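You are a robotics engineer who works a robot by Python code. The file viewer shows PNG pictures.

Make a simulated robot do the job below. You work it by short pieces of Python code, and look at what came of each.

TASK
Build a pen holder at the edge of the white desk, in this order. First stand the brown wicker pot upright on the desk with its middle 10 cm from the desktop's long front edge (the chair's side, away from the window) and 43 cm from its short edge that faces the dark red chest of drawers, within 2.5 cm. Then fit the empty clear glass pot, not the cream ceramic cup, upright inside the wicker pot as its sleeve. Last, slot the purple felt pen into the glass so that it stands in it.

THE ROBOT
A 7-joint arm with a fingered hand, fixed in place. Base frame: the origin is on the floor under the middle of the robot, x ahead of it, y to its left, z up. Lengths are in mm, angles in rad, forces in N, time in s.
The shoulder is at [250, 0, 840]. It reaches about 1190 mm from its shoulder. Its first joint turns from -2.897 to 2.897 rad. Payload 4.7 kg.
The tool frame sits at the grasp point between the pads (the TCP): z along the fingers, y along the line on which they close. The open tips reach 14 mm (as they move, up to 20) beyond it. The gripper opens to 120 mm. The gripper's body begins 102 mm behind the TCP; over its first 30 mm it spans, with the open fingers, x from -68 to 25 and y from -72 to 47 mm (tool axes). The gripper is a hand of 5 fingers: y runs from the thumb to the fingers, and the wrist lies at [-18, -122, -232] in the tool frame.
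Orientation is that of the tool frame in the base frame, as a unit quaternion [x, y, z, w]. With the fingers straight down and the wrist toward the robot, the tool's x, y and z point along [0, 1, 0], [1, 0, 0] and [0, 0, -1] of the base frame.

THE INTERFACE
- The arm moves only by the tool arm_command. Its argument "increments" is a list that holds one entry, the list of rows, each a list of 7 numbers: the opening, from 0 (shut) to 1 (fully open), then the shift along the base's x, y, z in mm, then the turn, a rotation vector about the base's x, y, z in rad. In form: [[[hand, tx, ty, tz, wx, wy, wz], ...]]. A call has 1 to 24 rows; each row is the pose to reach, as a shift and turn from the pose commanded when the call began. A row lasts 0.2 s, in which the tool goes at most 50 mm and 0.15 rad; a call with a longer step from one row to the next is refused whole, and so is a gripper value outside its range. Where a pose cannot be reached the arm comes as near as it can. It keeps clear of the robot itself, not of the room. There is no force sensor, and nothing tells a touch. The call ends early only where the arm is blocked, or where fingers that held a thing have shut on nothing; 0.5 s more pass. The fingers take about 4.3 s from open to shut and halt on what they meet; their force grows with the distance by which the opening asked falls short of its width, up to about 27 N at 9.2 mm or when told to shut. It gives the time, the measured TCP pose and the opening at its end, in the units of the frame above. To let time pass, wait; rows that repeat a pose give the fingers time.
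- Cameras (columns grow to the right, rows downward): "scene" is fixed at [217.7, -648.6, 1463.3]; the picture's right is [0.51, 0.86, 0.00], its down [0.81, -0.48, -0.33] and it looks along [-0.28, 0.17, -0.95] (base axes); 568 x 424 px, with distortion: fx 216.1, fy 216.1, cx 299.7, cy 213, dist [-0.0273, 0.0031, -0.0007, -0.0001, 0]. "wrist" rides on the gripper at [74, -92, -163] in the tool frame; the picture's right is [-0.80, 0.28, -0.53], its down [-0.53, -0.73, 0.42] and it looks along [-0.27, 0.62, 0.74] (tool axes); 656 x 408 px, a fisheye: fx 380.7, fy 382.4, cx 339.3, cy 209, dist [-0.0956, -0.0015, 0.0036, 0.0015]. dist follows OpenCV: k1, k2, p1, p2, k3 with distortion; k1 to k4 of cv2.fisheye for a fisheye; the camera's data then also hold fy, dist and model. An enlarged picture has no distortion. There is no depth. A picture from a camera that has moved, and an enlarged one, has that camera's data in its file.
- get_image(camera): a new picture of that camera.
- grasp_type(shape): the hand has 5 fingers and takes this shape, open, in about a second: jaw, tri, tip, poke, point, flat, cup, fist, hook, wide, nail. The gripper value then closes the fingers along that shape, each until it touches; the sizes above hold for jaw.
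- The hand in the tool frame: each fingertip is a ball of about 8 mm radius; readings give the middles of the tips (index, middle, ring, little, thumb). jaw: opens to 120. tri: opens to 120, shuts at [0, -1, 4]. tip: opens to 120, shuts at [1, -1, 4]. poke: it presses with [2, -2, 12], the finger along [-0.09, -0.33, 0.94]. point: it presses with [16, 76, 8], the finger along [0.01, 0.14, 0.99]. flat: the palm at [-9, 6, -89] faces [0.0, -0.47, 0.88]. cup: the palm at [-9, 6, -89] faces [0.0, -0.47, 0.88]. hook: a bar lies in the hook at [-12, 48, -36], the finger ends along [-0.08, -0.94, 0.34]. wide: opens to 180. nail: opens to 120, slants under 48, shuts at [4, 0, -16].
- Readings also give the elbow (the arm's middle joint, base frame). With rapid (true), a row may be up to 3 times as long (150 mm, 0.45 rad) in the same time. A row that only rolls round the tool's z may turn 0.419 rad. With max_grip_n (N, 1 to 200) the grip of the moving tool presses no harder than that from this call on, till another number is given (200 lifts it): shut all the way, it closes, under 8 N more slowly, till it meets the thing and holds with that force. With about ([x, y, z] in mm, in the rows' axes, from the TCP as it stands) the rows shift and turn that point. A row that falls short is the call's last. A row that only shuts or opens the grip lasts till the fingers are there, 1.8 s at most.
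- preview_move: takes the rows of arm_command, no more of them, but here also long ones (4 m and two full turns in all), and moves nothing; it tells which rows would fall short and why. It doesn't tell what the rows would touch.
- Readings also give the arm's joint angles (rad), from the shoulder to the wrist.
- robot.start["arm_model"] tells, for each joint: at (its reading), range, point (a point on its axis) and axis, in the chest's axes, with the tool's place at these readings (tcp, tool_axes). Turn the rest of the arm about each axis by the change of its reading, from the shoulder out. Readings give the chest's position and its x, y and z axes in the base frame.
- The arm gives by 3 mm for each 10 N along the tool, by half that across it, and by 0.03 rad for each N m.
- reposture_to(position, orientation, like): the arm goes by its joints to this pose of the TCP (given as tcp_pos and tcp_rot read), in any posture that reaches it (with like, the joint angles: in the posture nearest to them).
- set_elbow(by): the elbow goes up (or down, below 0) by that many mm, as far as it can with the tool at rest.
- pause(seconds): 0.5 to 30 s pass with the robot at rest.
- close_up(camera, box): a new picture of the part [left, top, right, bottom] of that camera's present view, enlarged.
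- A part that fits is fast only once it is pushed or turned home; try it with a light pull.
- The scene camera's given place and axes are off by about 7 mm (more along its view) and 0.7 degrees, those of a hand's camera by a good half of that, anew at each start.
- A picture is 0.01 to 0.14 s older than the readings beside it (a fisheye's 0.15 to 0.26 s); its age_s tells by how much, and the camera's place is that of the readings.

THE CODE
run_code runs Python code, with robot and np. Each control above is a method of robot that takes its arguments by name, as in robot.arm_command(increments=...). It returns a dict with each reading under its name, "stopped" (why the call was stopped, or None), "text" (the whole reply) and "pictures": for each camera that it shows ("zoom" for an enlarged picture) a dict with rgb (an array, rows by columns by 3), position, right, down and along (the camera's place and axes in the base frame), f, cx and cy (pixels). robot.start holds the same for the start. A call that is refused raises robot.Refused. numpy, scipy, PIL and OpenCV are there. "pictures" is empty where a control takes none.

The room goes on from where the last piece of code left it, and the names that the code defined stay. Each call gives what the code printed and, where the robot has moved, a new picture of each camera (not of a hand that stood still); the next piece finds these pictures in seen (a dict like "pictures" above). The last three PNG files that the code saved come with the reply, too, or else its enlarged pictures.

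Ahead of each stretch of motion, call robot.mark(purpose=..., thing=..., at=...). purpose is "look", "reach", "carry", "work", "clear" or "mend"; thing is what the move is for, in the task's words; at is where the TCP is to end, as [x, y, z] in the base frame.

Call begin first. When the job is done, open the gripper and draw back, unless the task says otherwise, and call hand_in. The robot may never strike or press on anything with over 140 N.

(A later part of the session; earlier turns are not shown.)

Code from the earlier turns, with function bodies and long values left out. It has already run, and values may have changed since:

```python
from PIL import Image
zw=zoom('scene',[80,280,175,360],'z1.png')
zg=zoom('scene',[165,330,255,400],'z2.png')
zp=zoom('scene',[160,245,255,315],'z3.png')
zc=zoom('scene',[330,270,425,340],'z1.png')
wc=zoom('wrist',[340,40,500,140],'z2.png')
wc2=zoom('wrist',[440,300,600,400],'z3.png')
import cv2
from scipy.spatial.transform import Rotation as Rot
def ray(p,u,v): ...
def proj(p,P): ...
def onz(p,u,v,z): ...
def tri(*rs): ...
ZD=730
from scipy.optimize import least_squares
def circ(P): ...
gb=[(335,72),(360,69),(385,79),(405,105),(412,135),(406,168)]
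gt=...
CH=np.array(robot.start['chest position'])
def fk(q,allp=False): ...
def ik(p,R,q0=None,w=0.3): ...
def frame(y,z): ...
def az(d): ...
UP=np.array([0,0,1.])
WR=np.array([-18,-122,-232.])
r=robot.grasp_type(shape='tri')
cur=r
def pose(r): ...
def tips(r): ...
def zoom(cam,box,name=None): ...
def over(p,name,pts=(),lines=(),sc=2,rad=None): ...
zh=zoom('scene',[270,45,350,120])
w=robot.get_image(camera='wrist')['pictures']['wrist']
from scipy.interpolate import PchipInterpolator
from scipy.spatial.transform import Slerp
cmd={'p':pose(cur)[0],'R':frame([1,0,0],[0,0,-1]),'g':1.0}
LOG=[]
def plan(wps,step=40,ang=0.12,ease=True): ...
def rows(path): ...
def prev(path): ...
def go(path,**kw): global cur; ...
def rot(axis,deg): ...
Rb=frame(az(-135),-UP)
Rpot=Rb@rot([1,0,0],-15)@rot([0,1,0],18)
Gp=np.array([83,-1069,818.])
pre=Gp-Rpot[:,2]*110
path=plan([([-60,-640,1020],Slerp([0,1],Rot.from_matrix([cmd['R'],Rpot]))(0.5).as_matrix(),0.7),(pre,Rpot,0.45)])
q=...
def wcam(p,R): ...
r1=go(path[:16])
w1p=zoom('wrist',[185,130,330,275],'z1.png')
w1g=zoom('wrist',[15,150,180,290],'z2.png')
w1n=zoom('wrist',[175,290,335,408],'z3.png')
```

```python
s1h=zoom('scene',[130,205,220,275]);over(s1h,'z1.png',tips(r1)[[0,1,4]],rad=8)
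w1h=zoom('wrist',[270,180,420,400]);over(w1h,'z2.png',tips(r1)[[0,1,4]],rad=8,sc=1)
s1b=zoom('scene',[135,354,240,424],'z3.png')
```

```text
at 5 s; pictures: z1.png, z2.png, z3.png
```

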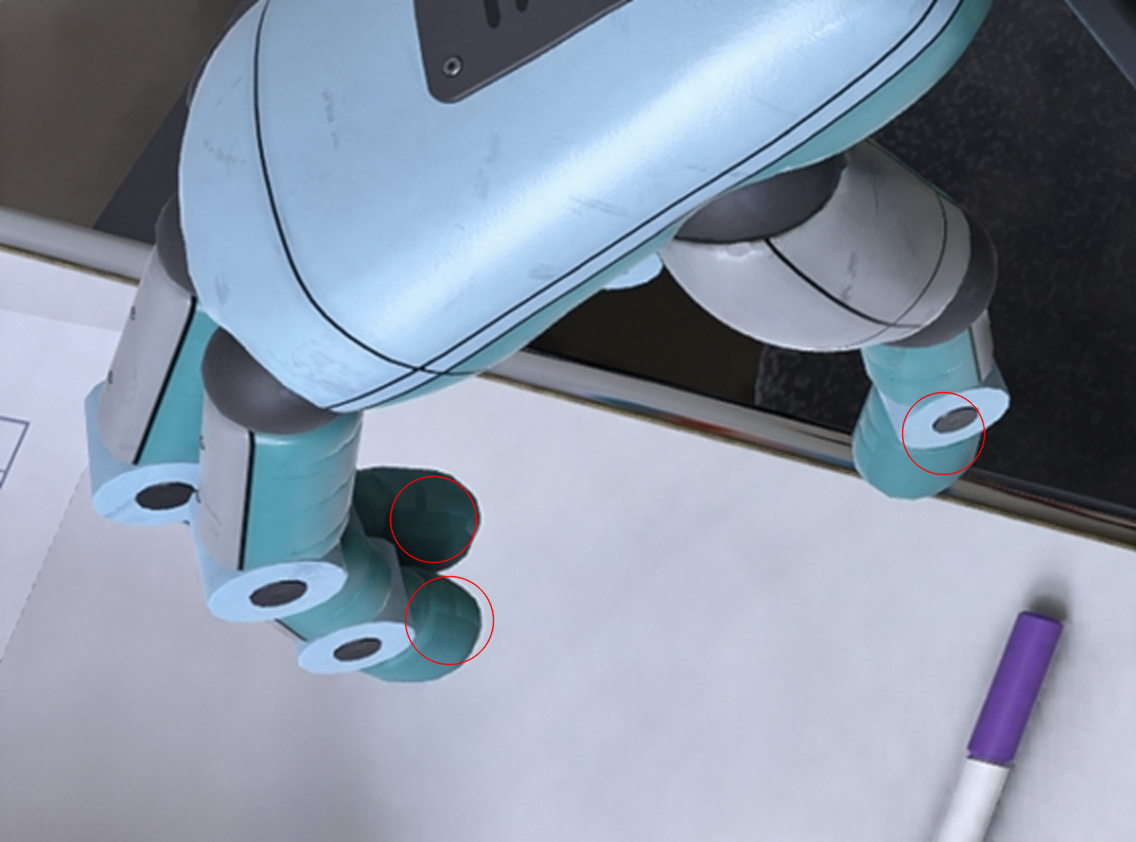

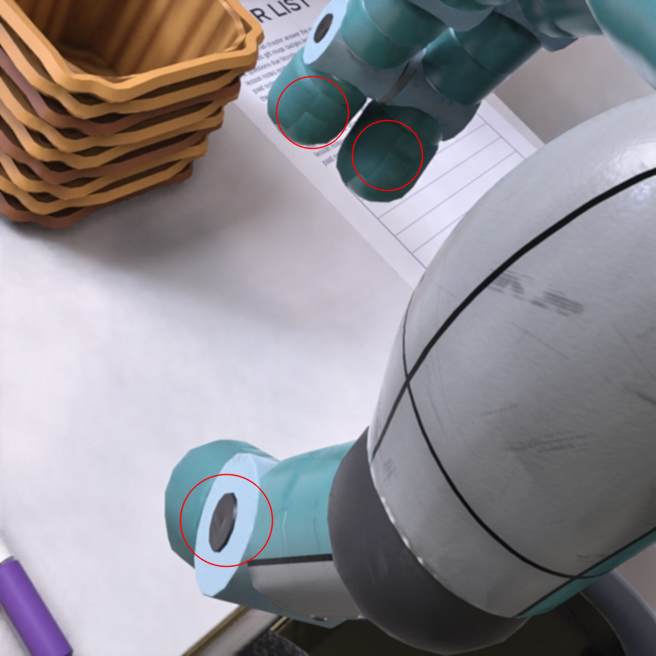

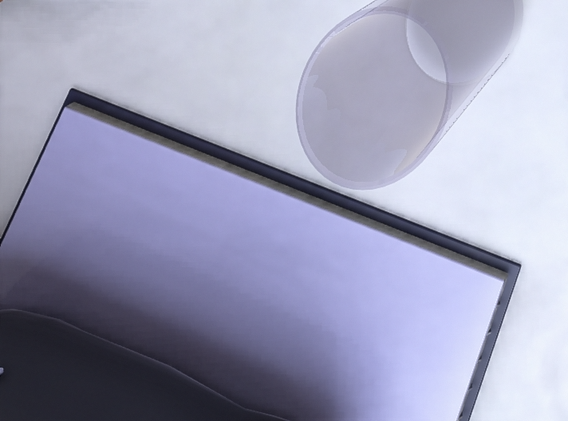

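```python
OBS={
 'corner':[(zc,471,184),(wc,73,265)],
 'paper':[(zc,401,285),(wc,172,309)],
 'box':[(zc,355,338),(wc,218,340)],
 'post':[(zc,494,183),(wc,57,252)],
 'cap':[(zp,325,73),(wc2,167,219),(w1n,364,507)],
 'end':[(zp,230,328),(w1n,142,134)],
 'b1':[(zp,299.5,142),(w1n,295,393)],
 'bk1':[(s1b,73,89),(w1g,637,236)],'bk2':[(s1b,520,265),(w1g,88,300)],
 'pg1':[(s1b,66,107),(w1g,631,227)],'pg2':[(s1b,503,280),(w1g,99,281)],
 'potfar':[(zw,88,305),(w1p,421,92)],'potright':[(zw,271,360),(w1p,163,120)],
 'tdisc':[(s1h,477.7,209.3),(w1h,223,522)],'idisc':[(s1h,178.3,324.3),(w1h,323,27)],
}
ABS=[(s1h,212,259,tips(r1)[1]),(s1h,213,313,tips(r1)[0]),(s1h,458,222,tips(r1)[4]),(zh,330,371,tips(r)[1]),(zh,365,352,tips(r)[0]),
     (w1h,310,106,tips(r1)[0]),(w1h,382,157,tips(r1)[1])]
def isscene(p): return abs(p['position'][2]-1463.3)<0.5
CAL=np.zeros(12)
def fix(p,c=None):
    c=CAL if c is None else c
    k=c[:6] if isscene(p) else c[6:]
    M=np.stack([p['right'],p['down'],p['along']],1);M2=M@Rot.from_rotvec(k[3:]).as_matrix()
    o=dict(p);o.update(position=p['position']+M@k[:3],right=M2[:,0],down=M2[:,1],along=M2[:,2]);return o
FLAT={'corner':0,'cap':6.2,'end':6,'b1':6.2,'bk1':1.5,'bk2':1.5}
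def bundle(show=True):
    global CAL,XP,ZD
    names=list(OBS)
    X0=np.array([tri(*[ray(*o) for o in OBS[n]])[0] for n in names])
    sig=np.r_[4,4,7,[np.radians(.45)]*3,2.5,2.5,4,[np.radians(.27)]*3]
    def f(x):
        c=x[:12]*sig;zd=x[12];X=x[13:].reshape(-1,3);res=[x[:12]]
        for n,P in zip(names,X):
            for p,u,v in OBS[n]:
                d=np.linalg.norm(P-p['position'])
                s=np.hypot(1.5,0 if isscene(p) else p['f']*np.hypot(0.001,0.4/d))
                res.append((proj(fix(p,c),P)[0]-[u,v])/s)
            if n in FLAT: res.append([(P[2]-FLAT[n]-zd)/1.0])
        for p,u,v,P in ABS:
            res.append((proj(fix(p,c),P)[0]-[u,v])/(2.5*p['f']/np.linalg.norm(P-p['position'])))
        return np.concatenate(res)
    s=least_squares(f,np.r_[np.zeros(12),730,X0.ravel()])
    CAL=s.x[:12]*sig;XP=dict(zip(names,s.x[13:].reshape(-1,3)));ZD=s.x[12]
    sd=np.sqrt(np.diag(np.linalg.inv(s.jac.T@s.jac)))
    print('cost',2*s.cost,len(s.fun)-len(s.x),'cal/sig',s.x[:12],'ZD',ZD,sd[12])
    if show:
        for i,n in enumerate(names): print(n,XP[n],sd[13+3*i:16+3*i])
bundle()
gt2=[(186,240),(200,211),(240,190),(300,181),(360,190),(400,210),(418,243),(400,270),(350,290),(295,295),(240,287),(200,266)]
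gb2=[(250,432),(275,452),(320,459),(370,450),(403,430)]
print('bottom',circ([onz(fix(zg),*q,ZD) for q in gb]),circ([onz(fix(w1g),*q,ZD) for q in gb2]))
for h in (105,110,115,120,125): print(h,circ([onz(fix(zg),*q,ZD+h) for q in gt]),circ([onz(fix(w1g),*q,ZD+h) for q in gt2]))
```

```text
cost 16.515820920541955 36 cal/sig [ 0.778 -0.711 -0.253 -0.187  0.089 -0.285  0.428  0.53   0.246 -1.281 -0.263 -0.254] ZD 728.6194931714595 2.1709764013994874
corner [ 435.496 -363.126  727.984] [2.46  2.219 2.196]
paper [ 452.386 -430.513  736.869] [2.472 2.147 2.653]
box [ 459.603 -467.189  736.988] [2.496 2.095 2.708]
post [ 443.254 -350.28   722.53 ] [2.513 2.296 2.611]
cap [  -8.741 -843.914  735.112] [1.038 1.193 2.211]
end [  89.724 -942.908  734.685] [1.388 1.701 2.366]
b1 [  18.956 -871.761  734.729] [1.192 1.39  2.385]
bk1 [  184.101 -1148.605   730.337] [1.993 2.754 2.37 ]
bk2 [ 384.865 -966.635  730.271] [2.51  2.127 2.296]
pg1 [  190.453 -1150.043   736.774] [2.005 4.056 4.481]
pg2 [ 384.188 -973.642  738.239] [2.548 2.387 3.177]
potfar [   49.842 -1192.685   831.155] [1.769 3.906 3.213]
potright [  123.078 -1116.924   832.458] [1.633 3.069 2.88 ]
tdisc [  26.796 -774.041  989.182] [2.094 2.156 5.21 ]
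idisc [  22.16  -872.113 1015.168] [1.304 1.806 2.33 ]
bottom (array([ 263.667, -947.629]), np.float64(34.3828804289585), np.float64(0.21387167853794864)) (array([ 263.103, -947.271]), np.float64(34.2854354516573), np.float64(0.21421979802154567))
105 (array([ 265.214, -953.955]), np.float64(37.06290291711093), np.float64(0.7983023059871357)) (array([ 274.173, -960.124]), np.float64(38.04913964077965), np.float64(0.7183734077174222))
110 (array([ 264.837, -951.511]), np.float64(36.76981365098128), np.float64(0.7919894211898395)) (array([ 270.881, -955.715]), np.float64(37.406979796534976), np.float64(0.7062493344649496))
115 (array([ 264.459, -949.066]), np.float64(36.476724384880974), np.float64(0.7856765363593752)) (array([ 267.589, -951.305]), np.float64(36.76481995231591), np.float64(0.6941252612320596))
120 (array([ 264.082, -946.622]), np.float64(36.18363511876892), np.float64(0.7793636515440596)) (array([ 264.297, -946.895]), np.float64(36.12266010809319), np.float64(0.6820011879977272))
125 (array([ 263.704, -944.177]), np.float64(35.89054585264967), np.float64(0.773050766735885)) (array([ 261.005, -942.485]), np.float64(35.48050026387483), np.float64(0.6698771147642759))
at 5 s; pictures: none, as the robot has not moved
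```

```python
def ortho(p,c,z,half=90,res=0.3,ax=(az(45),az(-45))):
    n=int(2*half/res);g=(np.arange(n)-n/2)*res
    A,B=np.meshgrid(g,g)
    P=np.array([c[0],c[1],z])+A.reshape(-1,1)*ax[0]+B.reshape(-1,1)*ax[1]
    u=proj(fix(p),P).reshape(n,n,2).astype(np.float32)
    im=cv2.remap(np.ascontiguousarray(p['rgb']),u[...,0],u[...,1],cv2.INTER_CUBIC)
    for k in range(-int(half//10)*10,int(half)+1,10):
        i=int(round(k/res+n/2));L=14 if k%50==0 else 6
        cv2.line(im,(i,n//2-L),(i,n//2+L),(0,255,0),1);cv2.line(im,(n//2-L,i),(n//2+L,i),(0,255,0),1)
    return im
Image.fromarray(np.hstack([ortho(zw,(49,-1112),833),ortho(w1p,(49,-1112),833)])).save('z1.png')
zl=zoom('scene',[60,190,150,257],'z2.png')
ze=zoom('scene',[350,354,445,424],'z3.png')
```

```text
at 5 s; pictures: z1.png, z2.png, z3.png
```

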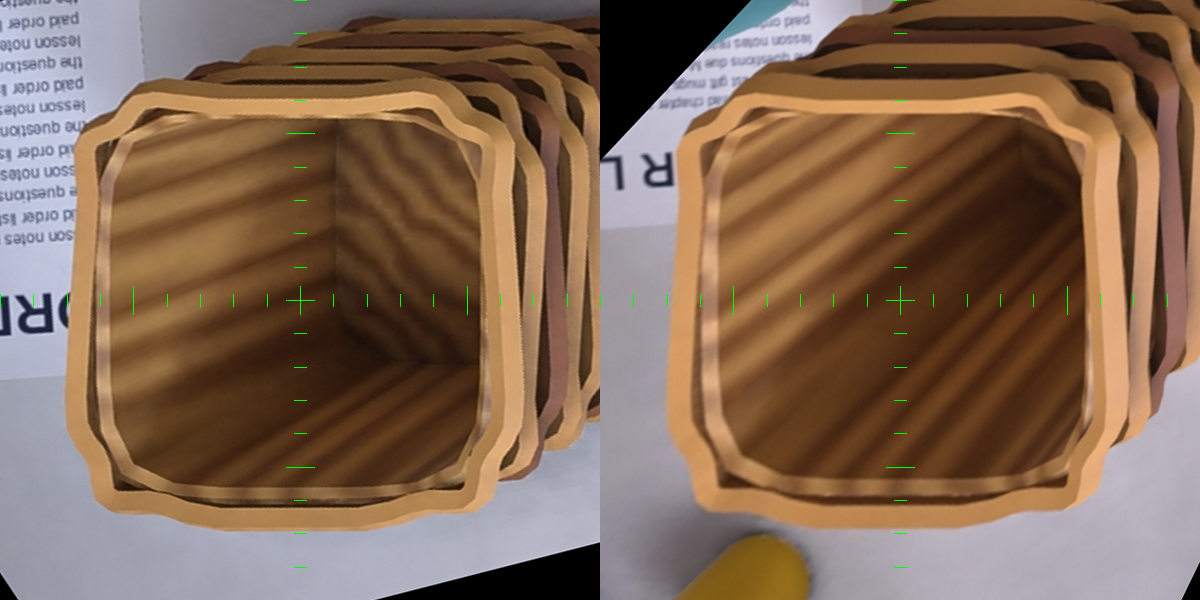

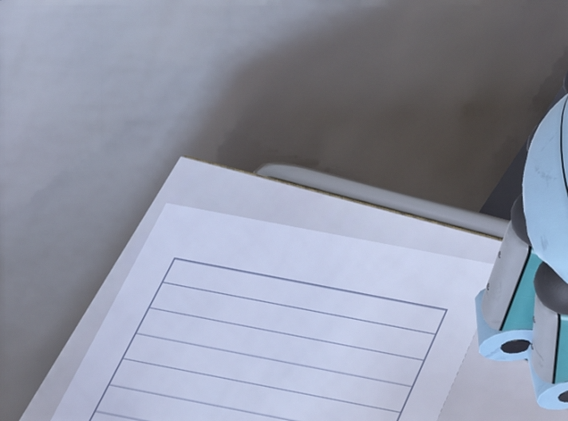

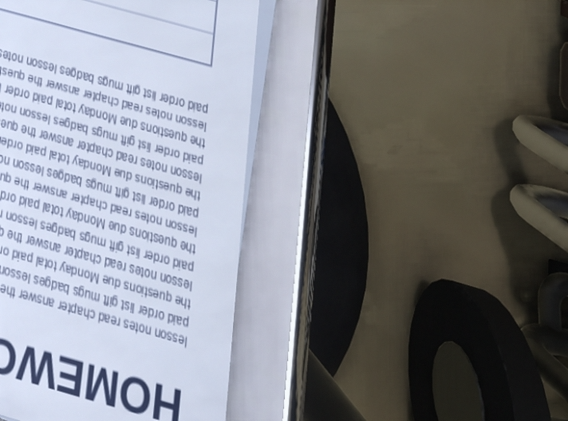

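```python
C1=onz(fix(zc),471,184,ZD);C2=onz(fix(zl),181,156,ZD);C3=onz(fix(ze),288,420,ZD)
eL=(C2-C1)/np.linalg.norm(C2-C1);eS=(C3-C1)/np.linalg.norm(C3-C1)
print(C1,C2,C3,np.linalg.norm(C2-C1),np.degrees(np.arctan2(eL[1],eL[0])),np.degrees(np.arctan2(eS[1],eS[0])))
eS=np.cross(UP,eL)
TGT=C1+430*eL+100*eS;print('target',TGT)
POT=np.array([48.4,-1112.4,ZD])
pinch=POT+57.5*az(44);pinch[2]=809
Rpot=frame(az(-136),-UP)@rot([1,0,0],-13)@rot([0,1,0],18)
Gp=pinch-Rpot@[0,-0.5,4]
print(Gp,np.linalg.norm(Gp+Rpot@WR-CH))
pre=Gp+[-4,10,65]
path=plan([(Gp+[-22,70,130],Slerp([0,1],Rot.from_matrix([cmd['R'],Rpot]))(0.85).as_matrix(),0.42),(pre,Rpot,0.38)])
prev(path+[(Gp,Rpot,0.38)])
robot.mark(purpose='reach',thing='brown wicker pot',at=Gp.tolist())
r2=go(path);print(tips(r2))
```

```text
[ 435.402 -363.777  728.619] [ -389.457 -1189.161   728.619] [ 672.682 -596.831  728.619] 1166.898188968249 -134.9817845888609 -44.485328817879555
target [ 202.176 -738.618  728.619]
[   89.169 -1071.312   812.819] 910.645244917516
10 every row is in reach
fingertips at the last pose, as now bent (base frame): [[67.0, -1109.0, 821.0], [52.0, -1096.0, 816.0], [70.0, -1023.0, 863.0], [61.0, -1010.0, 866.0], [120.0, -1044.0, 799.0]]
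time_s: 7.2
tcp_pos: [88.4, -1061.2, 877.7]
tcp_rot: [0.91, -0.368, 0.098, 0.162]
opening: 46.2
shape: tri
fingertips: [[9.5, 31.3, 5.2], [-10.9, 30.8, 3.7], [-29.4, -8.9, -66.0], [-42.4, -10.0, -74.0], [-0.2, -31.9, 3.0]]
joint angles: [1.688, 1.157, -0.129, 0.564, -0.454, 0.719, 0.97]
elbow: [195.2, -452.2, 1029.9]
joints allow a turn about the tool's z of: [0.175, -1.047]
chest position: [250.2, -0.1, 839.0]
chest axes: [[1.0, 0.0001, -0.0001], [-0.0001, 1.0, 0.0002], [0.0001, -0.0002, 1.0]]
err [ 3.231  0.112 -0.119] [ 0.004  0.001 -0.002]
[[   73.479 -1090.348   882.677]
 [   59.262 -1076.435   877.883]
 [   69.875 -1012.175   928.227]
 [   60.947 -1000.194   931.537]
 [  110.828 -1040.595   867.747]]
at 7 s; pictures: scene, wrist
```

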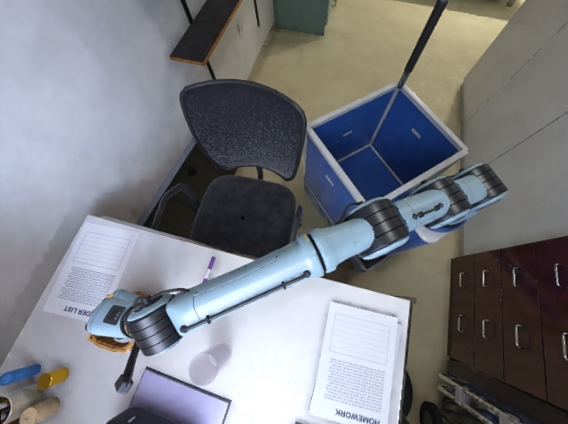

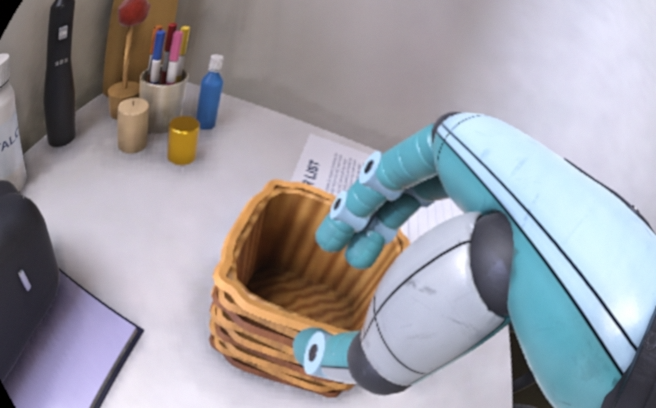

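```python
W2=seen['wrist']
w2p=zoom('wrist',[200,170,420,405])
def sq(c,h,z,a=44): return np.array([[c[0],c[1],z]+h*(i*az(a)+j*az(a+90)) for i,j in((1,1),(1,-1),(-1,-1),(-1,1),(1,1))])
over(fix(w2p),'z1.png',[XP['potfar'],XP['potright']],[sq(POT,56,832),sq(POT,66,833),sq(POT,57,ZD)],sc=2)
```

```text
at 7 s; pictures: z1.png
```

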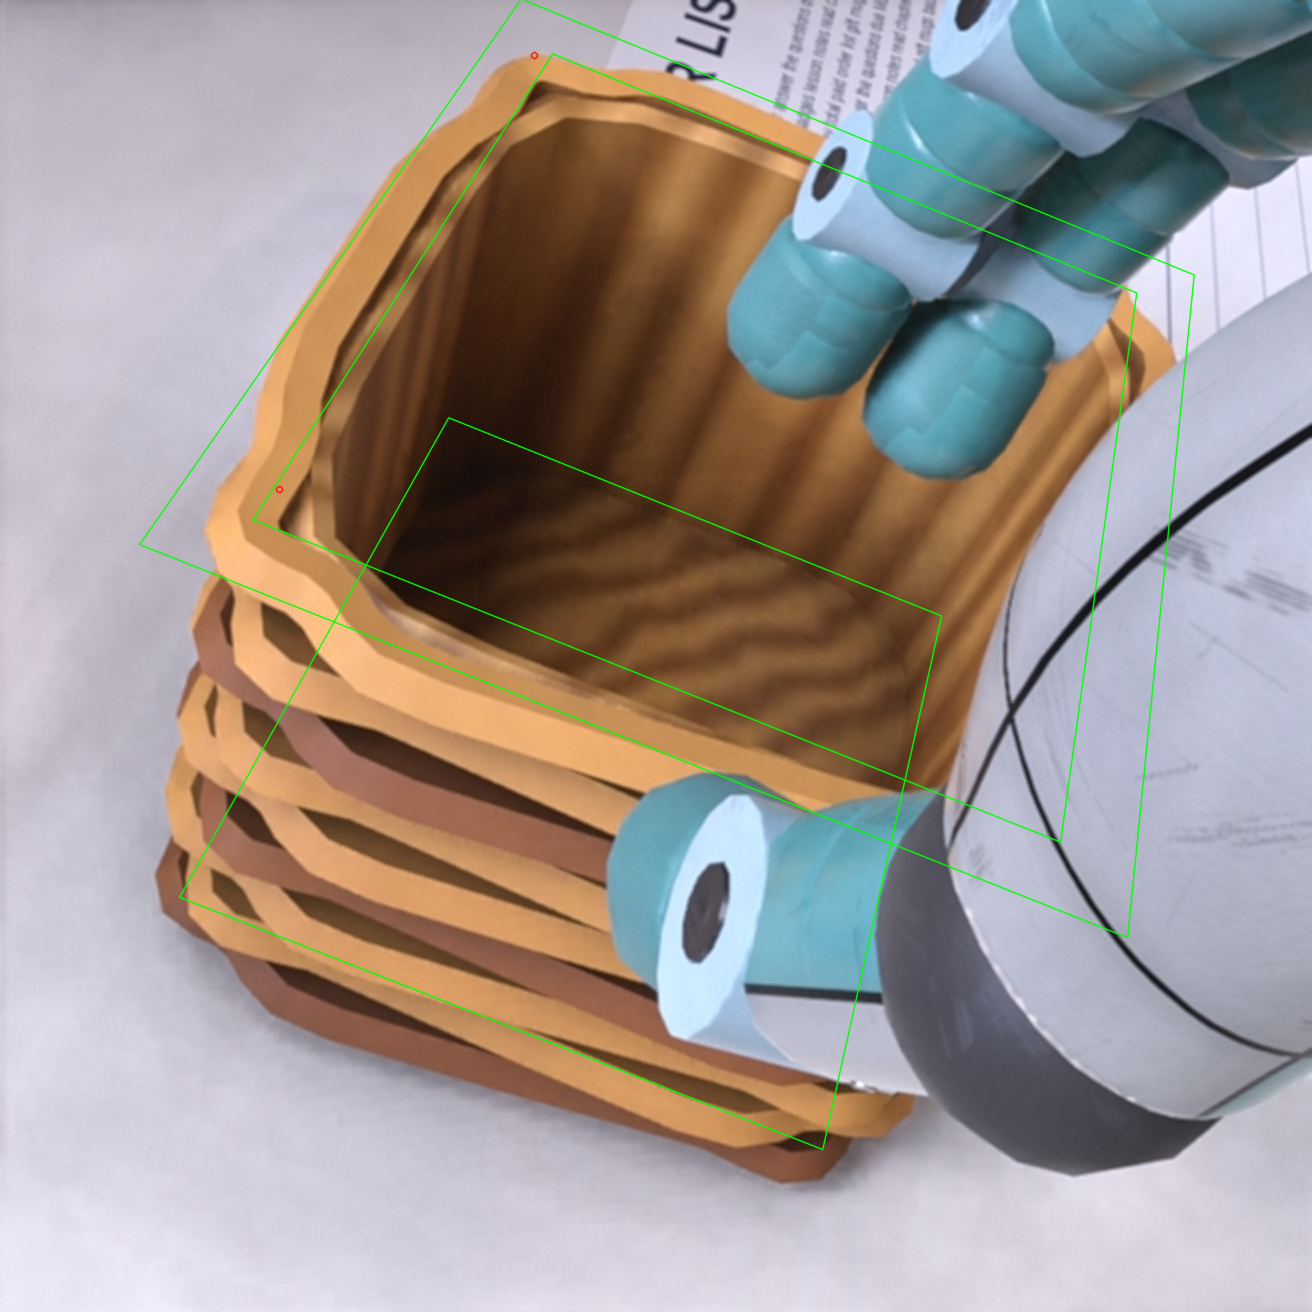

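```python
w2b=zoom('wrist',[100,290,180,370],'z1.png')
w2c=zoom('wrist',[255,115,365,215],'z2.png')
s2c=zoom('scene',[10,290,100,400],'z3.png')
```

```text
at 7 s; pictures: z1.png, z2.png, z3.png
```

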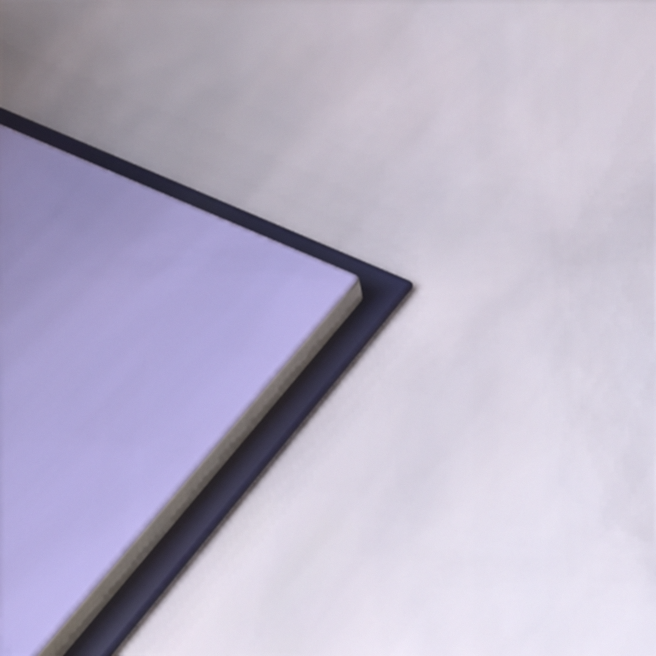

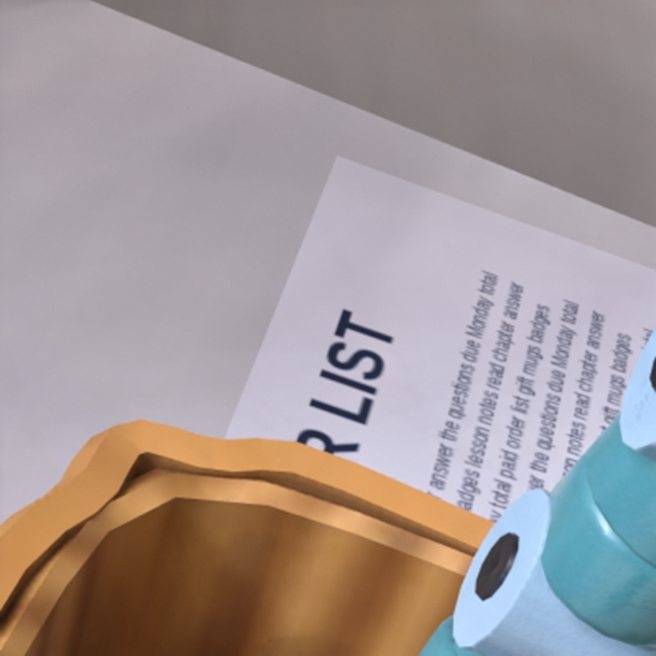

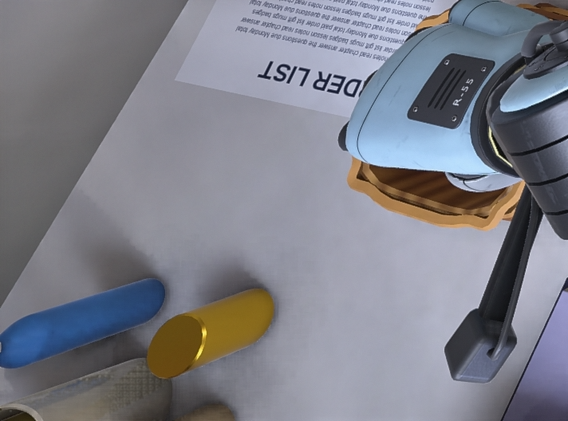

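```python
OBS['potfar'].append((w2c,146,452));OBS['potright'].append((w2p,139.3,263.3))
OBS['bk1'].append((w2b,413,284));OBS['pg1'].append((w2b,359,275))
OBS['olc']=[(s2c,175,80),(w2c,337,155)];FLAT['olc']=0.3
OBS['olT']=[(s2c,265,76),(w2c,345,329)];FLAT['olT']=0.3
bundle()
Image.fromarray(np.hstack([ortho(p,(49,-1112),831,res=0.4) for p in (zw,w1p,w2p)])).save('z1.png')
```

```text
cost 48.49074922956875 48 cal/sig [ 0.516 -1.031 -0.344 -0.292  0.52  -1.548 -0.037 -0.369 -0.67  -1.411 -1.408 -1.493] ZD 727.9954746959019 1.7718046256961149
corner [ 435.869 -355.976  726.763] [1.887 1.554 1.897]
paper [ 454.069 -423.366  733.902] [1.96  1.543 2.422]
box [ 461.644 -460.276  733.906] [1.933 1.534 2.454]
post [ 444.239 -342.544  719.74 ] [2.066 1.599 2.41 ]
cap [  -6.006 -842.653  734.228] [0.812 0.927 1.827]
end [  93.74  -940.853  734.244] [0.95  1.197 1.986]
b1 [  22.16  -870.298  734.135] [0.944 1.045 2.011]
bk1 [  189.925 -1143.797   730.217] [0.95  1.342 1.959]
bk2 [ 389.537 -961.953  730.183] [1.408 1.527 1.936]
pg1 [  196.704 -1142.616   740.702] [0.957 2.05  3.359]
pg2 [ 387.755 -967.901  740.76 ] [1.621 1.745 2.915]
potfar [   56.426 -1186.115   834.741] [1.118 1.543 1.952]
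potright [  128.524 -1111.871   834.979] [0.959 1.423 2.038]
tdisc [  29.505 -772.891  991.228] [1.692 1.92  4.456]
idisc [  26.196 -869.802 1018.253] [0.944 1.596 2.121]
olc [ -124.776 -1396.561   728.163] [1.705 2.129 1.995]
olT [  -88.982 -1327.758   728.03 ] [1.565 1.889 1.995]
at 7 s; pictures: z1.png
```

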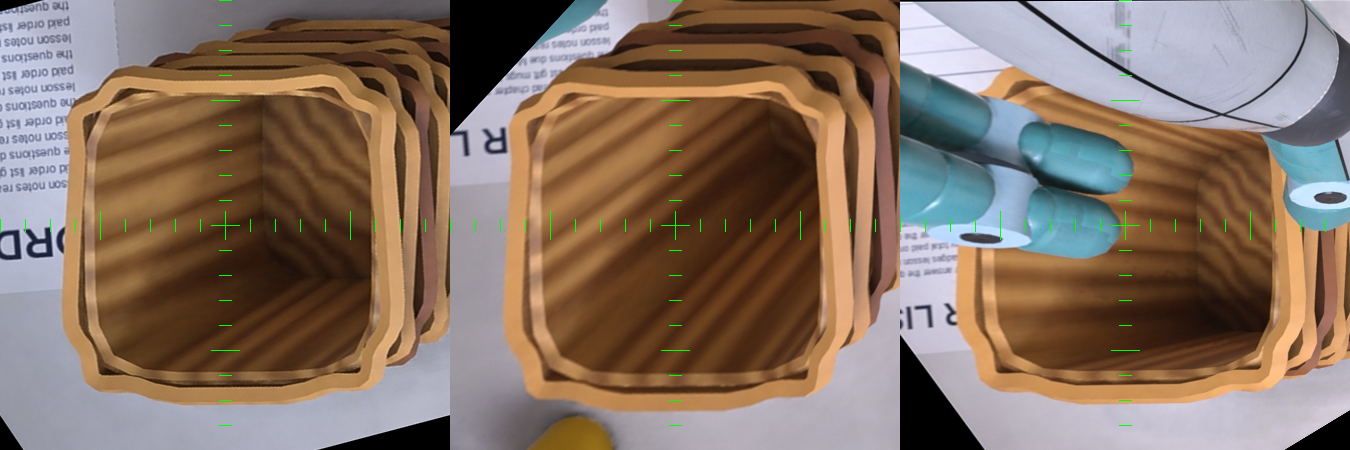

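```python
POT=np.array([54.5,-1109,ZD])
Gp=np.array([92,-1069.6,810])-Rpot@[0,-0.5,4]
robot.mark(purpose='reach',thing='brown wicker pot',at=Gp.tolist())
path=plan([(Gp,Rpot,0.33)],step=22)
r3=go(path+[(Gp,Rpot,0.0),(Gp,Rpot,0.0)]);print(tips(r3))
```

```text
time_s: 11.0
tcp_pos: [92.0, -1070.7, 813.1]
tcp_rot: [0.91, -0.368, 0.099, 0.162]
opening: 0.6
shape: tri
fingertips: [[9.4, 5.8, 4.4], [-14.1, 4.2, 3.9], [-30.1, -6.5, -74.8], [-44.1, -8.0, -82.1], [0.0, -10.7, 3.0]]
joint angles: [1.681, 1.18, -0.082, 0.592, -0.518, 0.635, 1.054]
elbow: [197.2, -459.7, 1004.3]
joints allow a turn about the tool's z of: [0.175, -0.349]
chest position: [250.1, -0.1, 839.0]
chest axes: [[1.0, 0.0, -0.0001], [0.0, 1.0, 0.0003], [0.0001, -0.0003, 1.0]]
err [ 0.594 -2.245 -0.719] [ 0.003 -0.001 -0.002]
[[   94.864 -1082.239   813.121]
 [   79.286 -1065.981   806.19 ]
 [   70.649 -1019.584   872.046]
 [   61.325 -1006.952   874.293]
 [   99.696 -1064.565   807.94 ]]
at 11 s; pictures: scene, wrist
```

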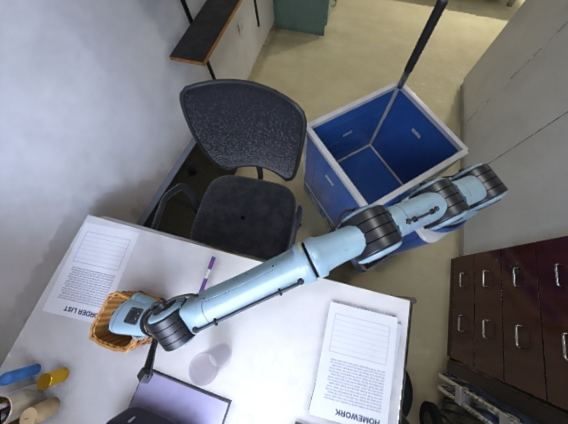

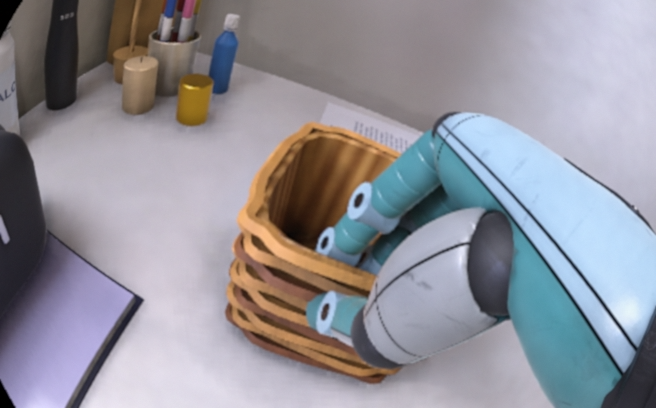

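```python
W3=seen['wrist'];w3p=zoom('wrist',[210,110,420,395])
def deskfit():
    global C1,eL,eS,TGT
    C1=onz(fix(zc),471,184,ZD);C2=onz(fix(zl),181,156,ZD)
    eL=(C2-C1)/np.linalg.norm(C2-C1);eS=np.cross(UP,eL);TGT=C1+430*eL+100*eS;print('target',TGT,eL)
deskfit()
Pp=Gp+(TGT-POT)
robot.mark(purpose='carry',thing='brown wicker pot',at=Pp.tolist())
r4=go(plan([(Gp+[0,4,25],Rpot,0),(Gp+[3,25,60],Rpot,0)],step=18))
w4p=zoom('wrist',[210,110,420,395])
Image.fromarray(np.hstack([w3p['rgb'],w4p['rgb']])).save('z1.png')
```

```text
target [ 205.802 -733.911  727.995] [-0.701 -0.713  0.   ]
time_s: 12.7
tcp_pos: [95.1, -1044.3, 872.8]
tcp_rot: [0.91, -0.368, 0.098, 0.162]
opening: 0.0
shape: tri
fingertips: [[11.6, 5.1, 4.4], [-12.8, 5.3, 4.0], [-30.1, -5.1, -77.8], [-43.6, -7.5, -84.5], [0.0, -10.7, 3.0]]
joint angles: [1.682, 1.037, -0.061, 0.714, -0.517, 0.637, 1.051]
elbow: [201.7, -431.9, 1069.3]
joints allow a turn about the tool's z of: [0.349, -0.349]
chest position: [250.2, -0.1, 839.0]
chest axes: [[1.0, 0.0, -0.0001], [0.0, 1.0, 0.0003], [0.0001, -0.0003, 1.0]]
err [ 0.694 -0.845 -1.019] [ 0.004  0.001 -0.002]
at 13 s; pictures: scene, wrist, z1.png
```

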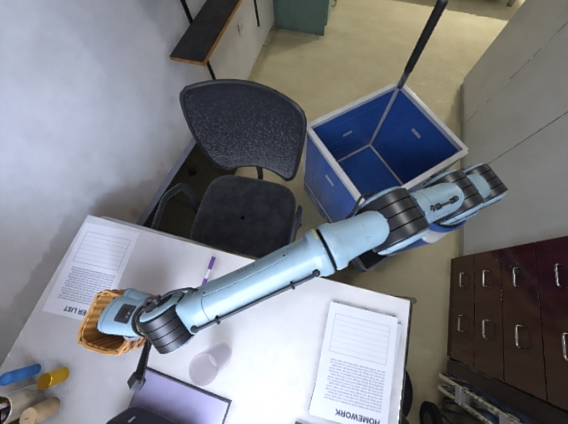

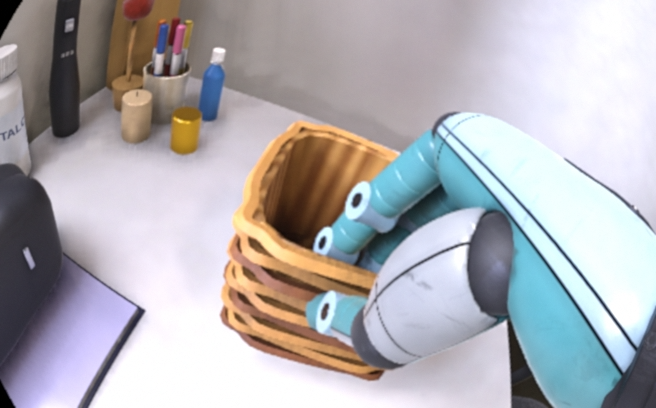

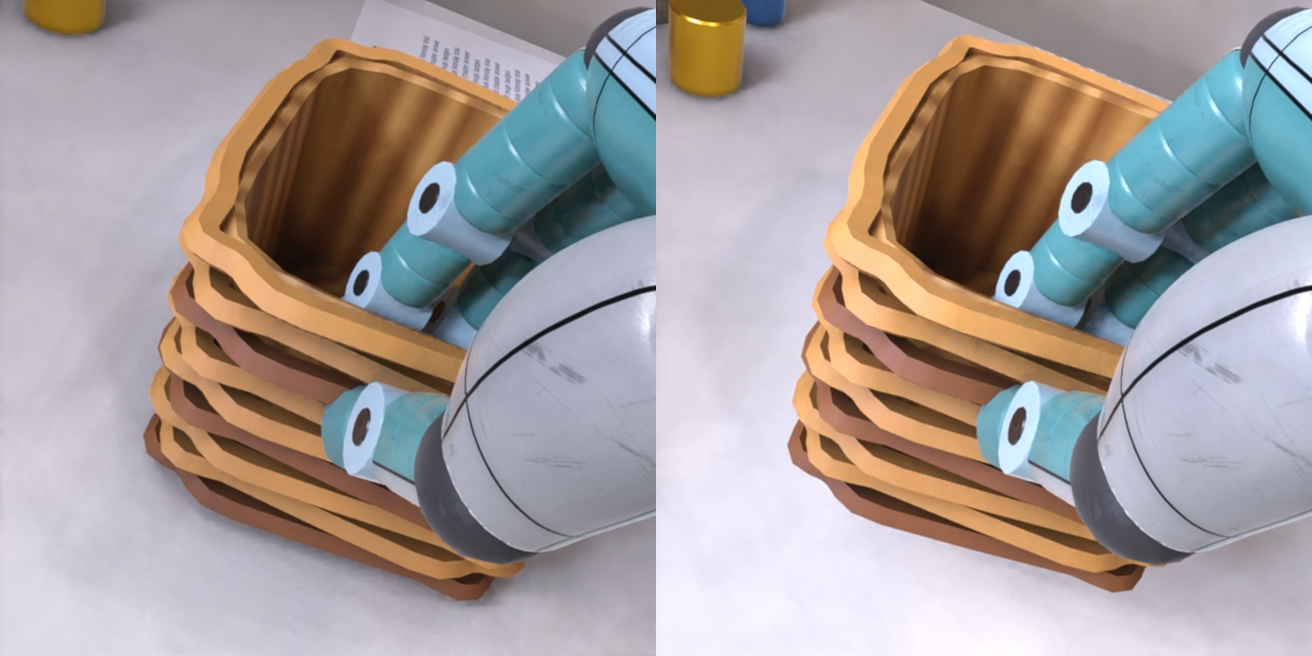

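```python
s4=zoom('scene',[65,285,160,360]);over(s4,'z1.png')
PM=np.array([XP['potfar'],XP['potright'],onz(fix(w2p),78,440,ZD+6),onz(fix(w2p),410,589,ZD+1),onz(fix(w2p),391.5,591,ZD+1),onz(fix(w2p),137,506.5,ZD+1)])-POT
print(PM)
def pnp(obs,t0):
    def f(x): return np.concatenate([proj(fix(p),x[:3]+Rot.from_rotvec(x[3:]).apply(PM[i]))[0]-[u,v] for p,i,u,v in obs])
    s=least_squares(f,np.r_[t0,0,0,0]);print(s.x[:3],np.degrees(s.x[3:]),'res',np.abs(s.fun).max());return s.x[:3],Rot.from_rotvec(s.x[3:]).as_matrix()
o3=[(w3p,0,335,51),(w3p,1,223,239),(w3p,2,144,437),(w3p,3,479,599),(w3p,4,458,600),(w3p,5,204,504)]
pnp(o3,POT)
o4=[(w4p,0,316,48),(w4p,1,214,232),(w4p,2,132,448),(w4p,3,477,589),(w4p,4,457,591),(w4p,5,194,510)]
t4,R4=pnp(o4,POT+[0,25,60])
over(fix(s4),'z1.png',t4+PM@R4.T,[t4+sq((0,0),56,106)@R4.T,t4+sq((0,0),66,106)@R4.T])
```

```text
[[  1.926 -77.115 106.746]
 [ 74.024  -2.871 106.984]
 [ 81.275  -7.64    6.   ]
 [ -0.056  80.141   1.   ]
 [  6.028  77.844   1.   ]
 [ 70.278  18.557   1.   ]]
[   52.506 -1104.915   728.602] [-0.517  0.899 -1.398] res 3.7137378567862243
[   60.312 -1080.86    790.22 ] [ 0.824 -0.495  1.79 ] res 3.3188395767953693
at 13 s; pictures: z1.png
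```

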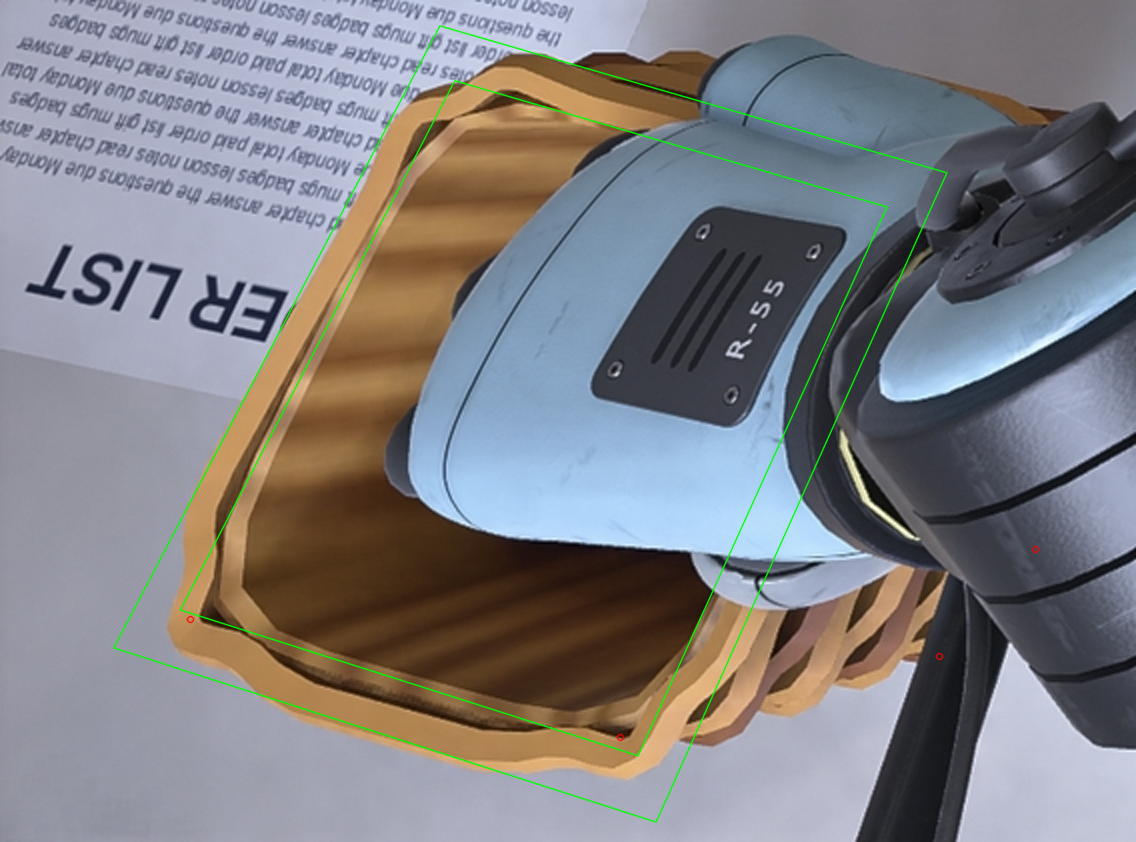

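```python
Pp=np.array([TGT[0]+34.5,TGT[1]+36.5,812.5])
path=plan([([108,-920,885],Rpot,0),([165,-780,880],Rpot,0),(Pp+[-8,-9,45],Rpot,0),(Pp+[0,0,20],Rpot,0)],step=35)
prev(path+[(Pp,Rpot,0)])
q=np.array(cur['joint angles'])
for p,R,g in path[::3]:
    q,e=ik(p,R,q);print(p,q,round(e,2),fk(q,True)[2][3])
robot.mark(purpose='carry',thing='brown wicker pot',at=Pp.tolist())
r5=go(path)
w5p=zoom('wrist',[210,110,420,395])
Image.fromarray(np.hstack([w5p['rgb'],w4p['rgb']])).save('z1.png')
```

```text
14 every row is in reach
fingertips at the last pose, as now bent (base frame): [[245.0, -710.0, 812.0], [229.0, -695.0, 806.0], [218.0, -646.0, 875.0], [209.0, -634.0, 876.0], [248.0, -691.0, 807.0]]
[   94.759 -1026.279   876.214] [ 1.684  0.949 -0.023  0.823 -0.561  0.579  1.105] 0.0 [ 202.754 -415.714 1093.591]
[ 106.954 -926.053  884.961] [ 1.683  0.592  0.161  1.202 -0.802  0.418  1.378] 0.0 [ 212.682 -331.635 1190.084]
[ 138.648 -828.766  882.892] [ 1.652  0.287  0.375  1.418 -1.073  0.367  1.686] 0.0 [ 229.764 -251.564 1238.981]
[ 195.703 -742.743  874.265] [ 1.563  0.031  0.564  1.564 -1.276  0.407  1.956] 0.0 [ 251.599 -179.057 1260.946]
[ 240.302 -697.411  832.5  ] [ 1.476 -0.1    0.74   1.606 -1.442  0.458  2.194] 0.0 [ 264.863 -154.599 1251.792]
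time_s: 15.8
tcp_pos: [239.0, -696.2, 834.8]
tcp_rot: [0.91, -0.368, 0.099, 0.163]
opening: 0.0
shape: tri
fingertips: [[10.0, 4.2, 4.8], [-11.5, 5.0, 5.7], [-30.1, -5.1, -77.8], [-43.6, -7.5, -84.5], [0.7, -11.5, 3.3]]
joint angles: [1.477, 0.058, 0.452, 1.798, -1.559, 0.454, 2.325]
elbow: [269.5, -170.0, 1274.6]
joints allow a turn about the tool's z of: [2.094, -0.524]
chest position: [250.2, -0.0, 839.0]
chest axes: [[1.0, 0.0, -0.0001], [0.0, 1.0, 0.0002], [0.0001, -0.0002, 1.0]]
err [-1.302  1.211  2.3  ] [ 0.002 -0.    -0.002]
at 16 s; pictures: scene, wrist, z1.png
```

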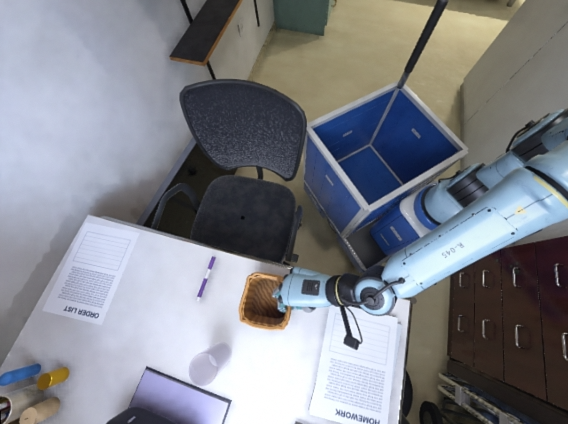

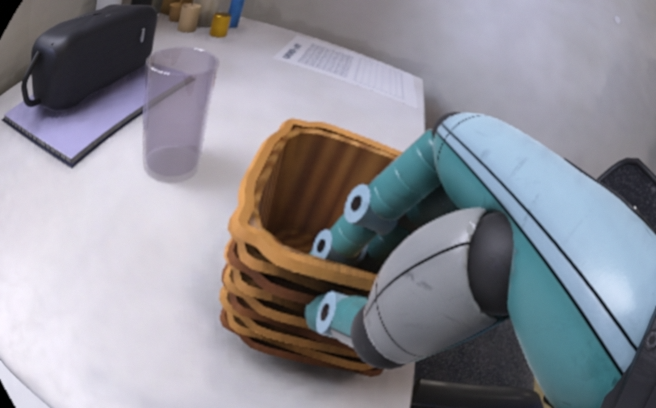

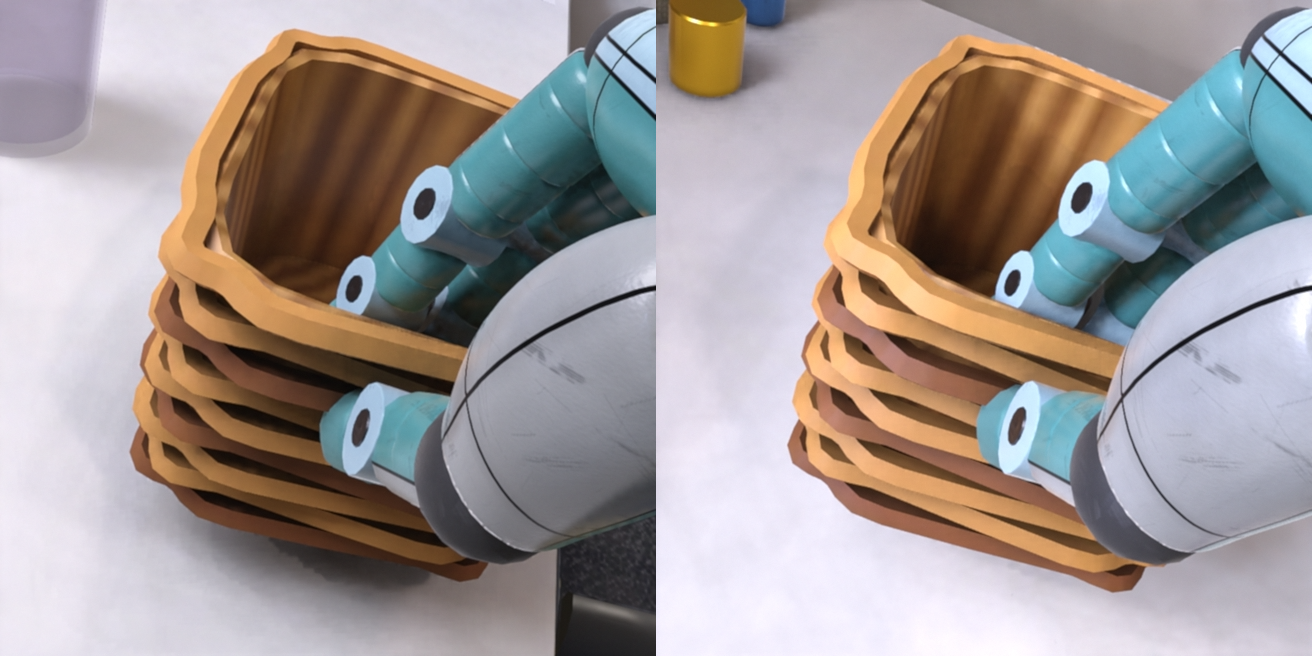

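```python
W5=seen['wrist']
o5=[(w5p,0,297,42),(w5p,1,204,245),(w5p,2,130,458),(w5p,3,478,578),(w5p,4,460,581),(w5p,5,198,517)]
t5,R5=pnp(o5,TGT+[0,0,20])
s5=zoom('scene',[220,262,315,337])
over(fix(s5),'z1.png',t5+PM@R5.T,[t5+sq((0,0),56,106)@R5.T,t5+sq((0,0),66,106)@R5.T])
w5g=zoom('wrist',[55,35,230,190],'z2.png')
w5o=zoom('wrist',[265,25,435,120],'z3.png')
```

```text
[ 204.814 -734.799  750.742] [0.144 0.949 4.87 ] res 1.7022545286838522
at 16 s; pictures: z1.png, z2.png, z3.png
```

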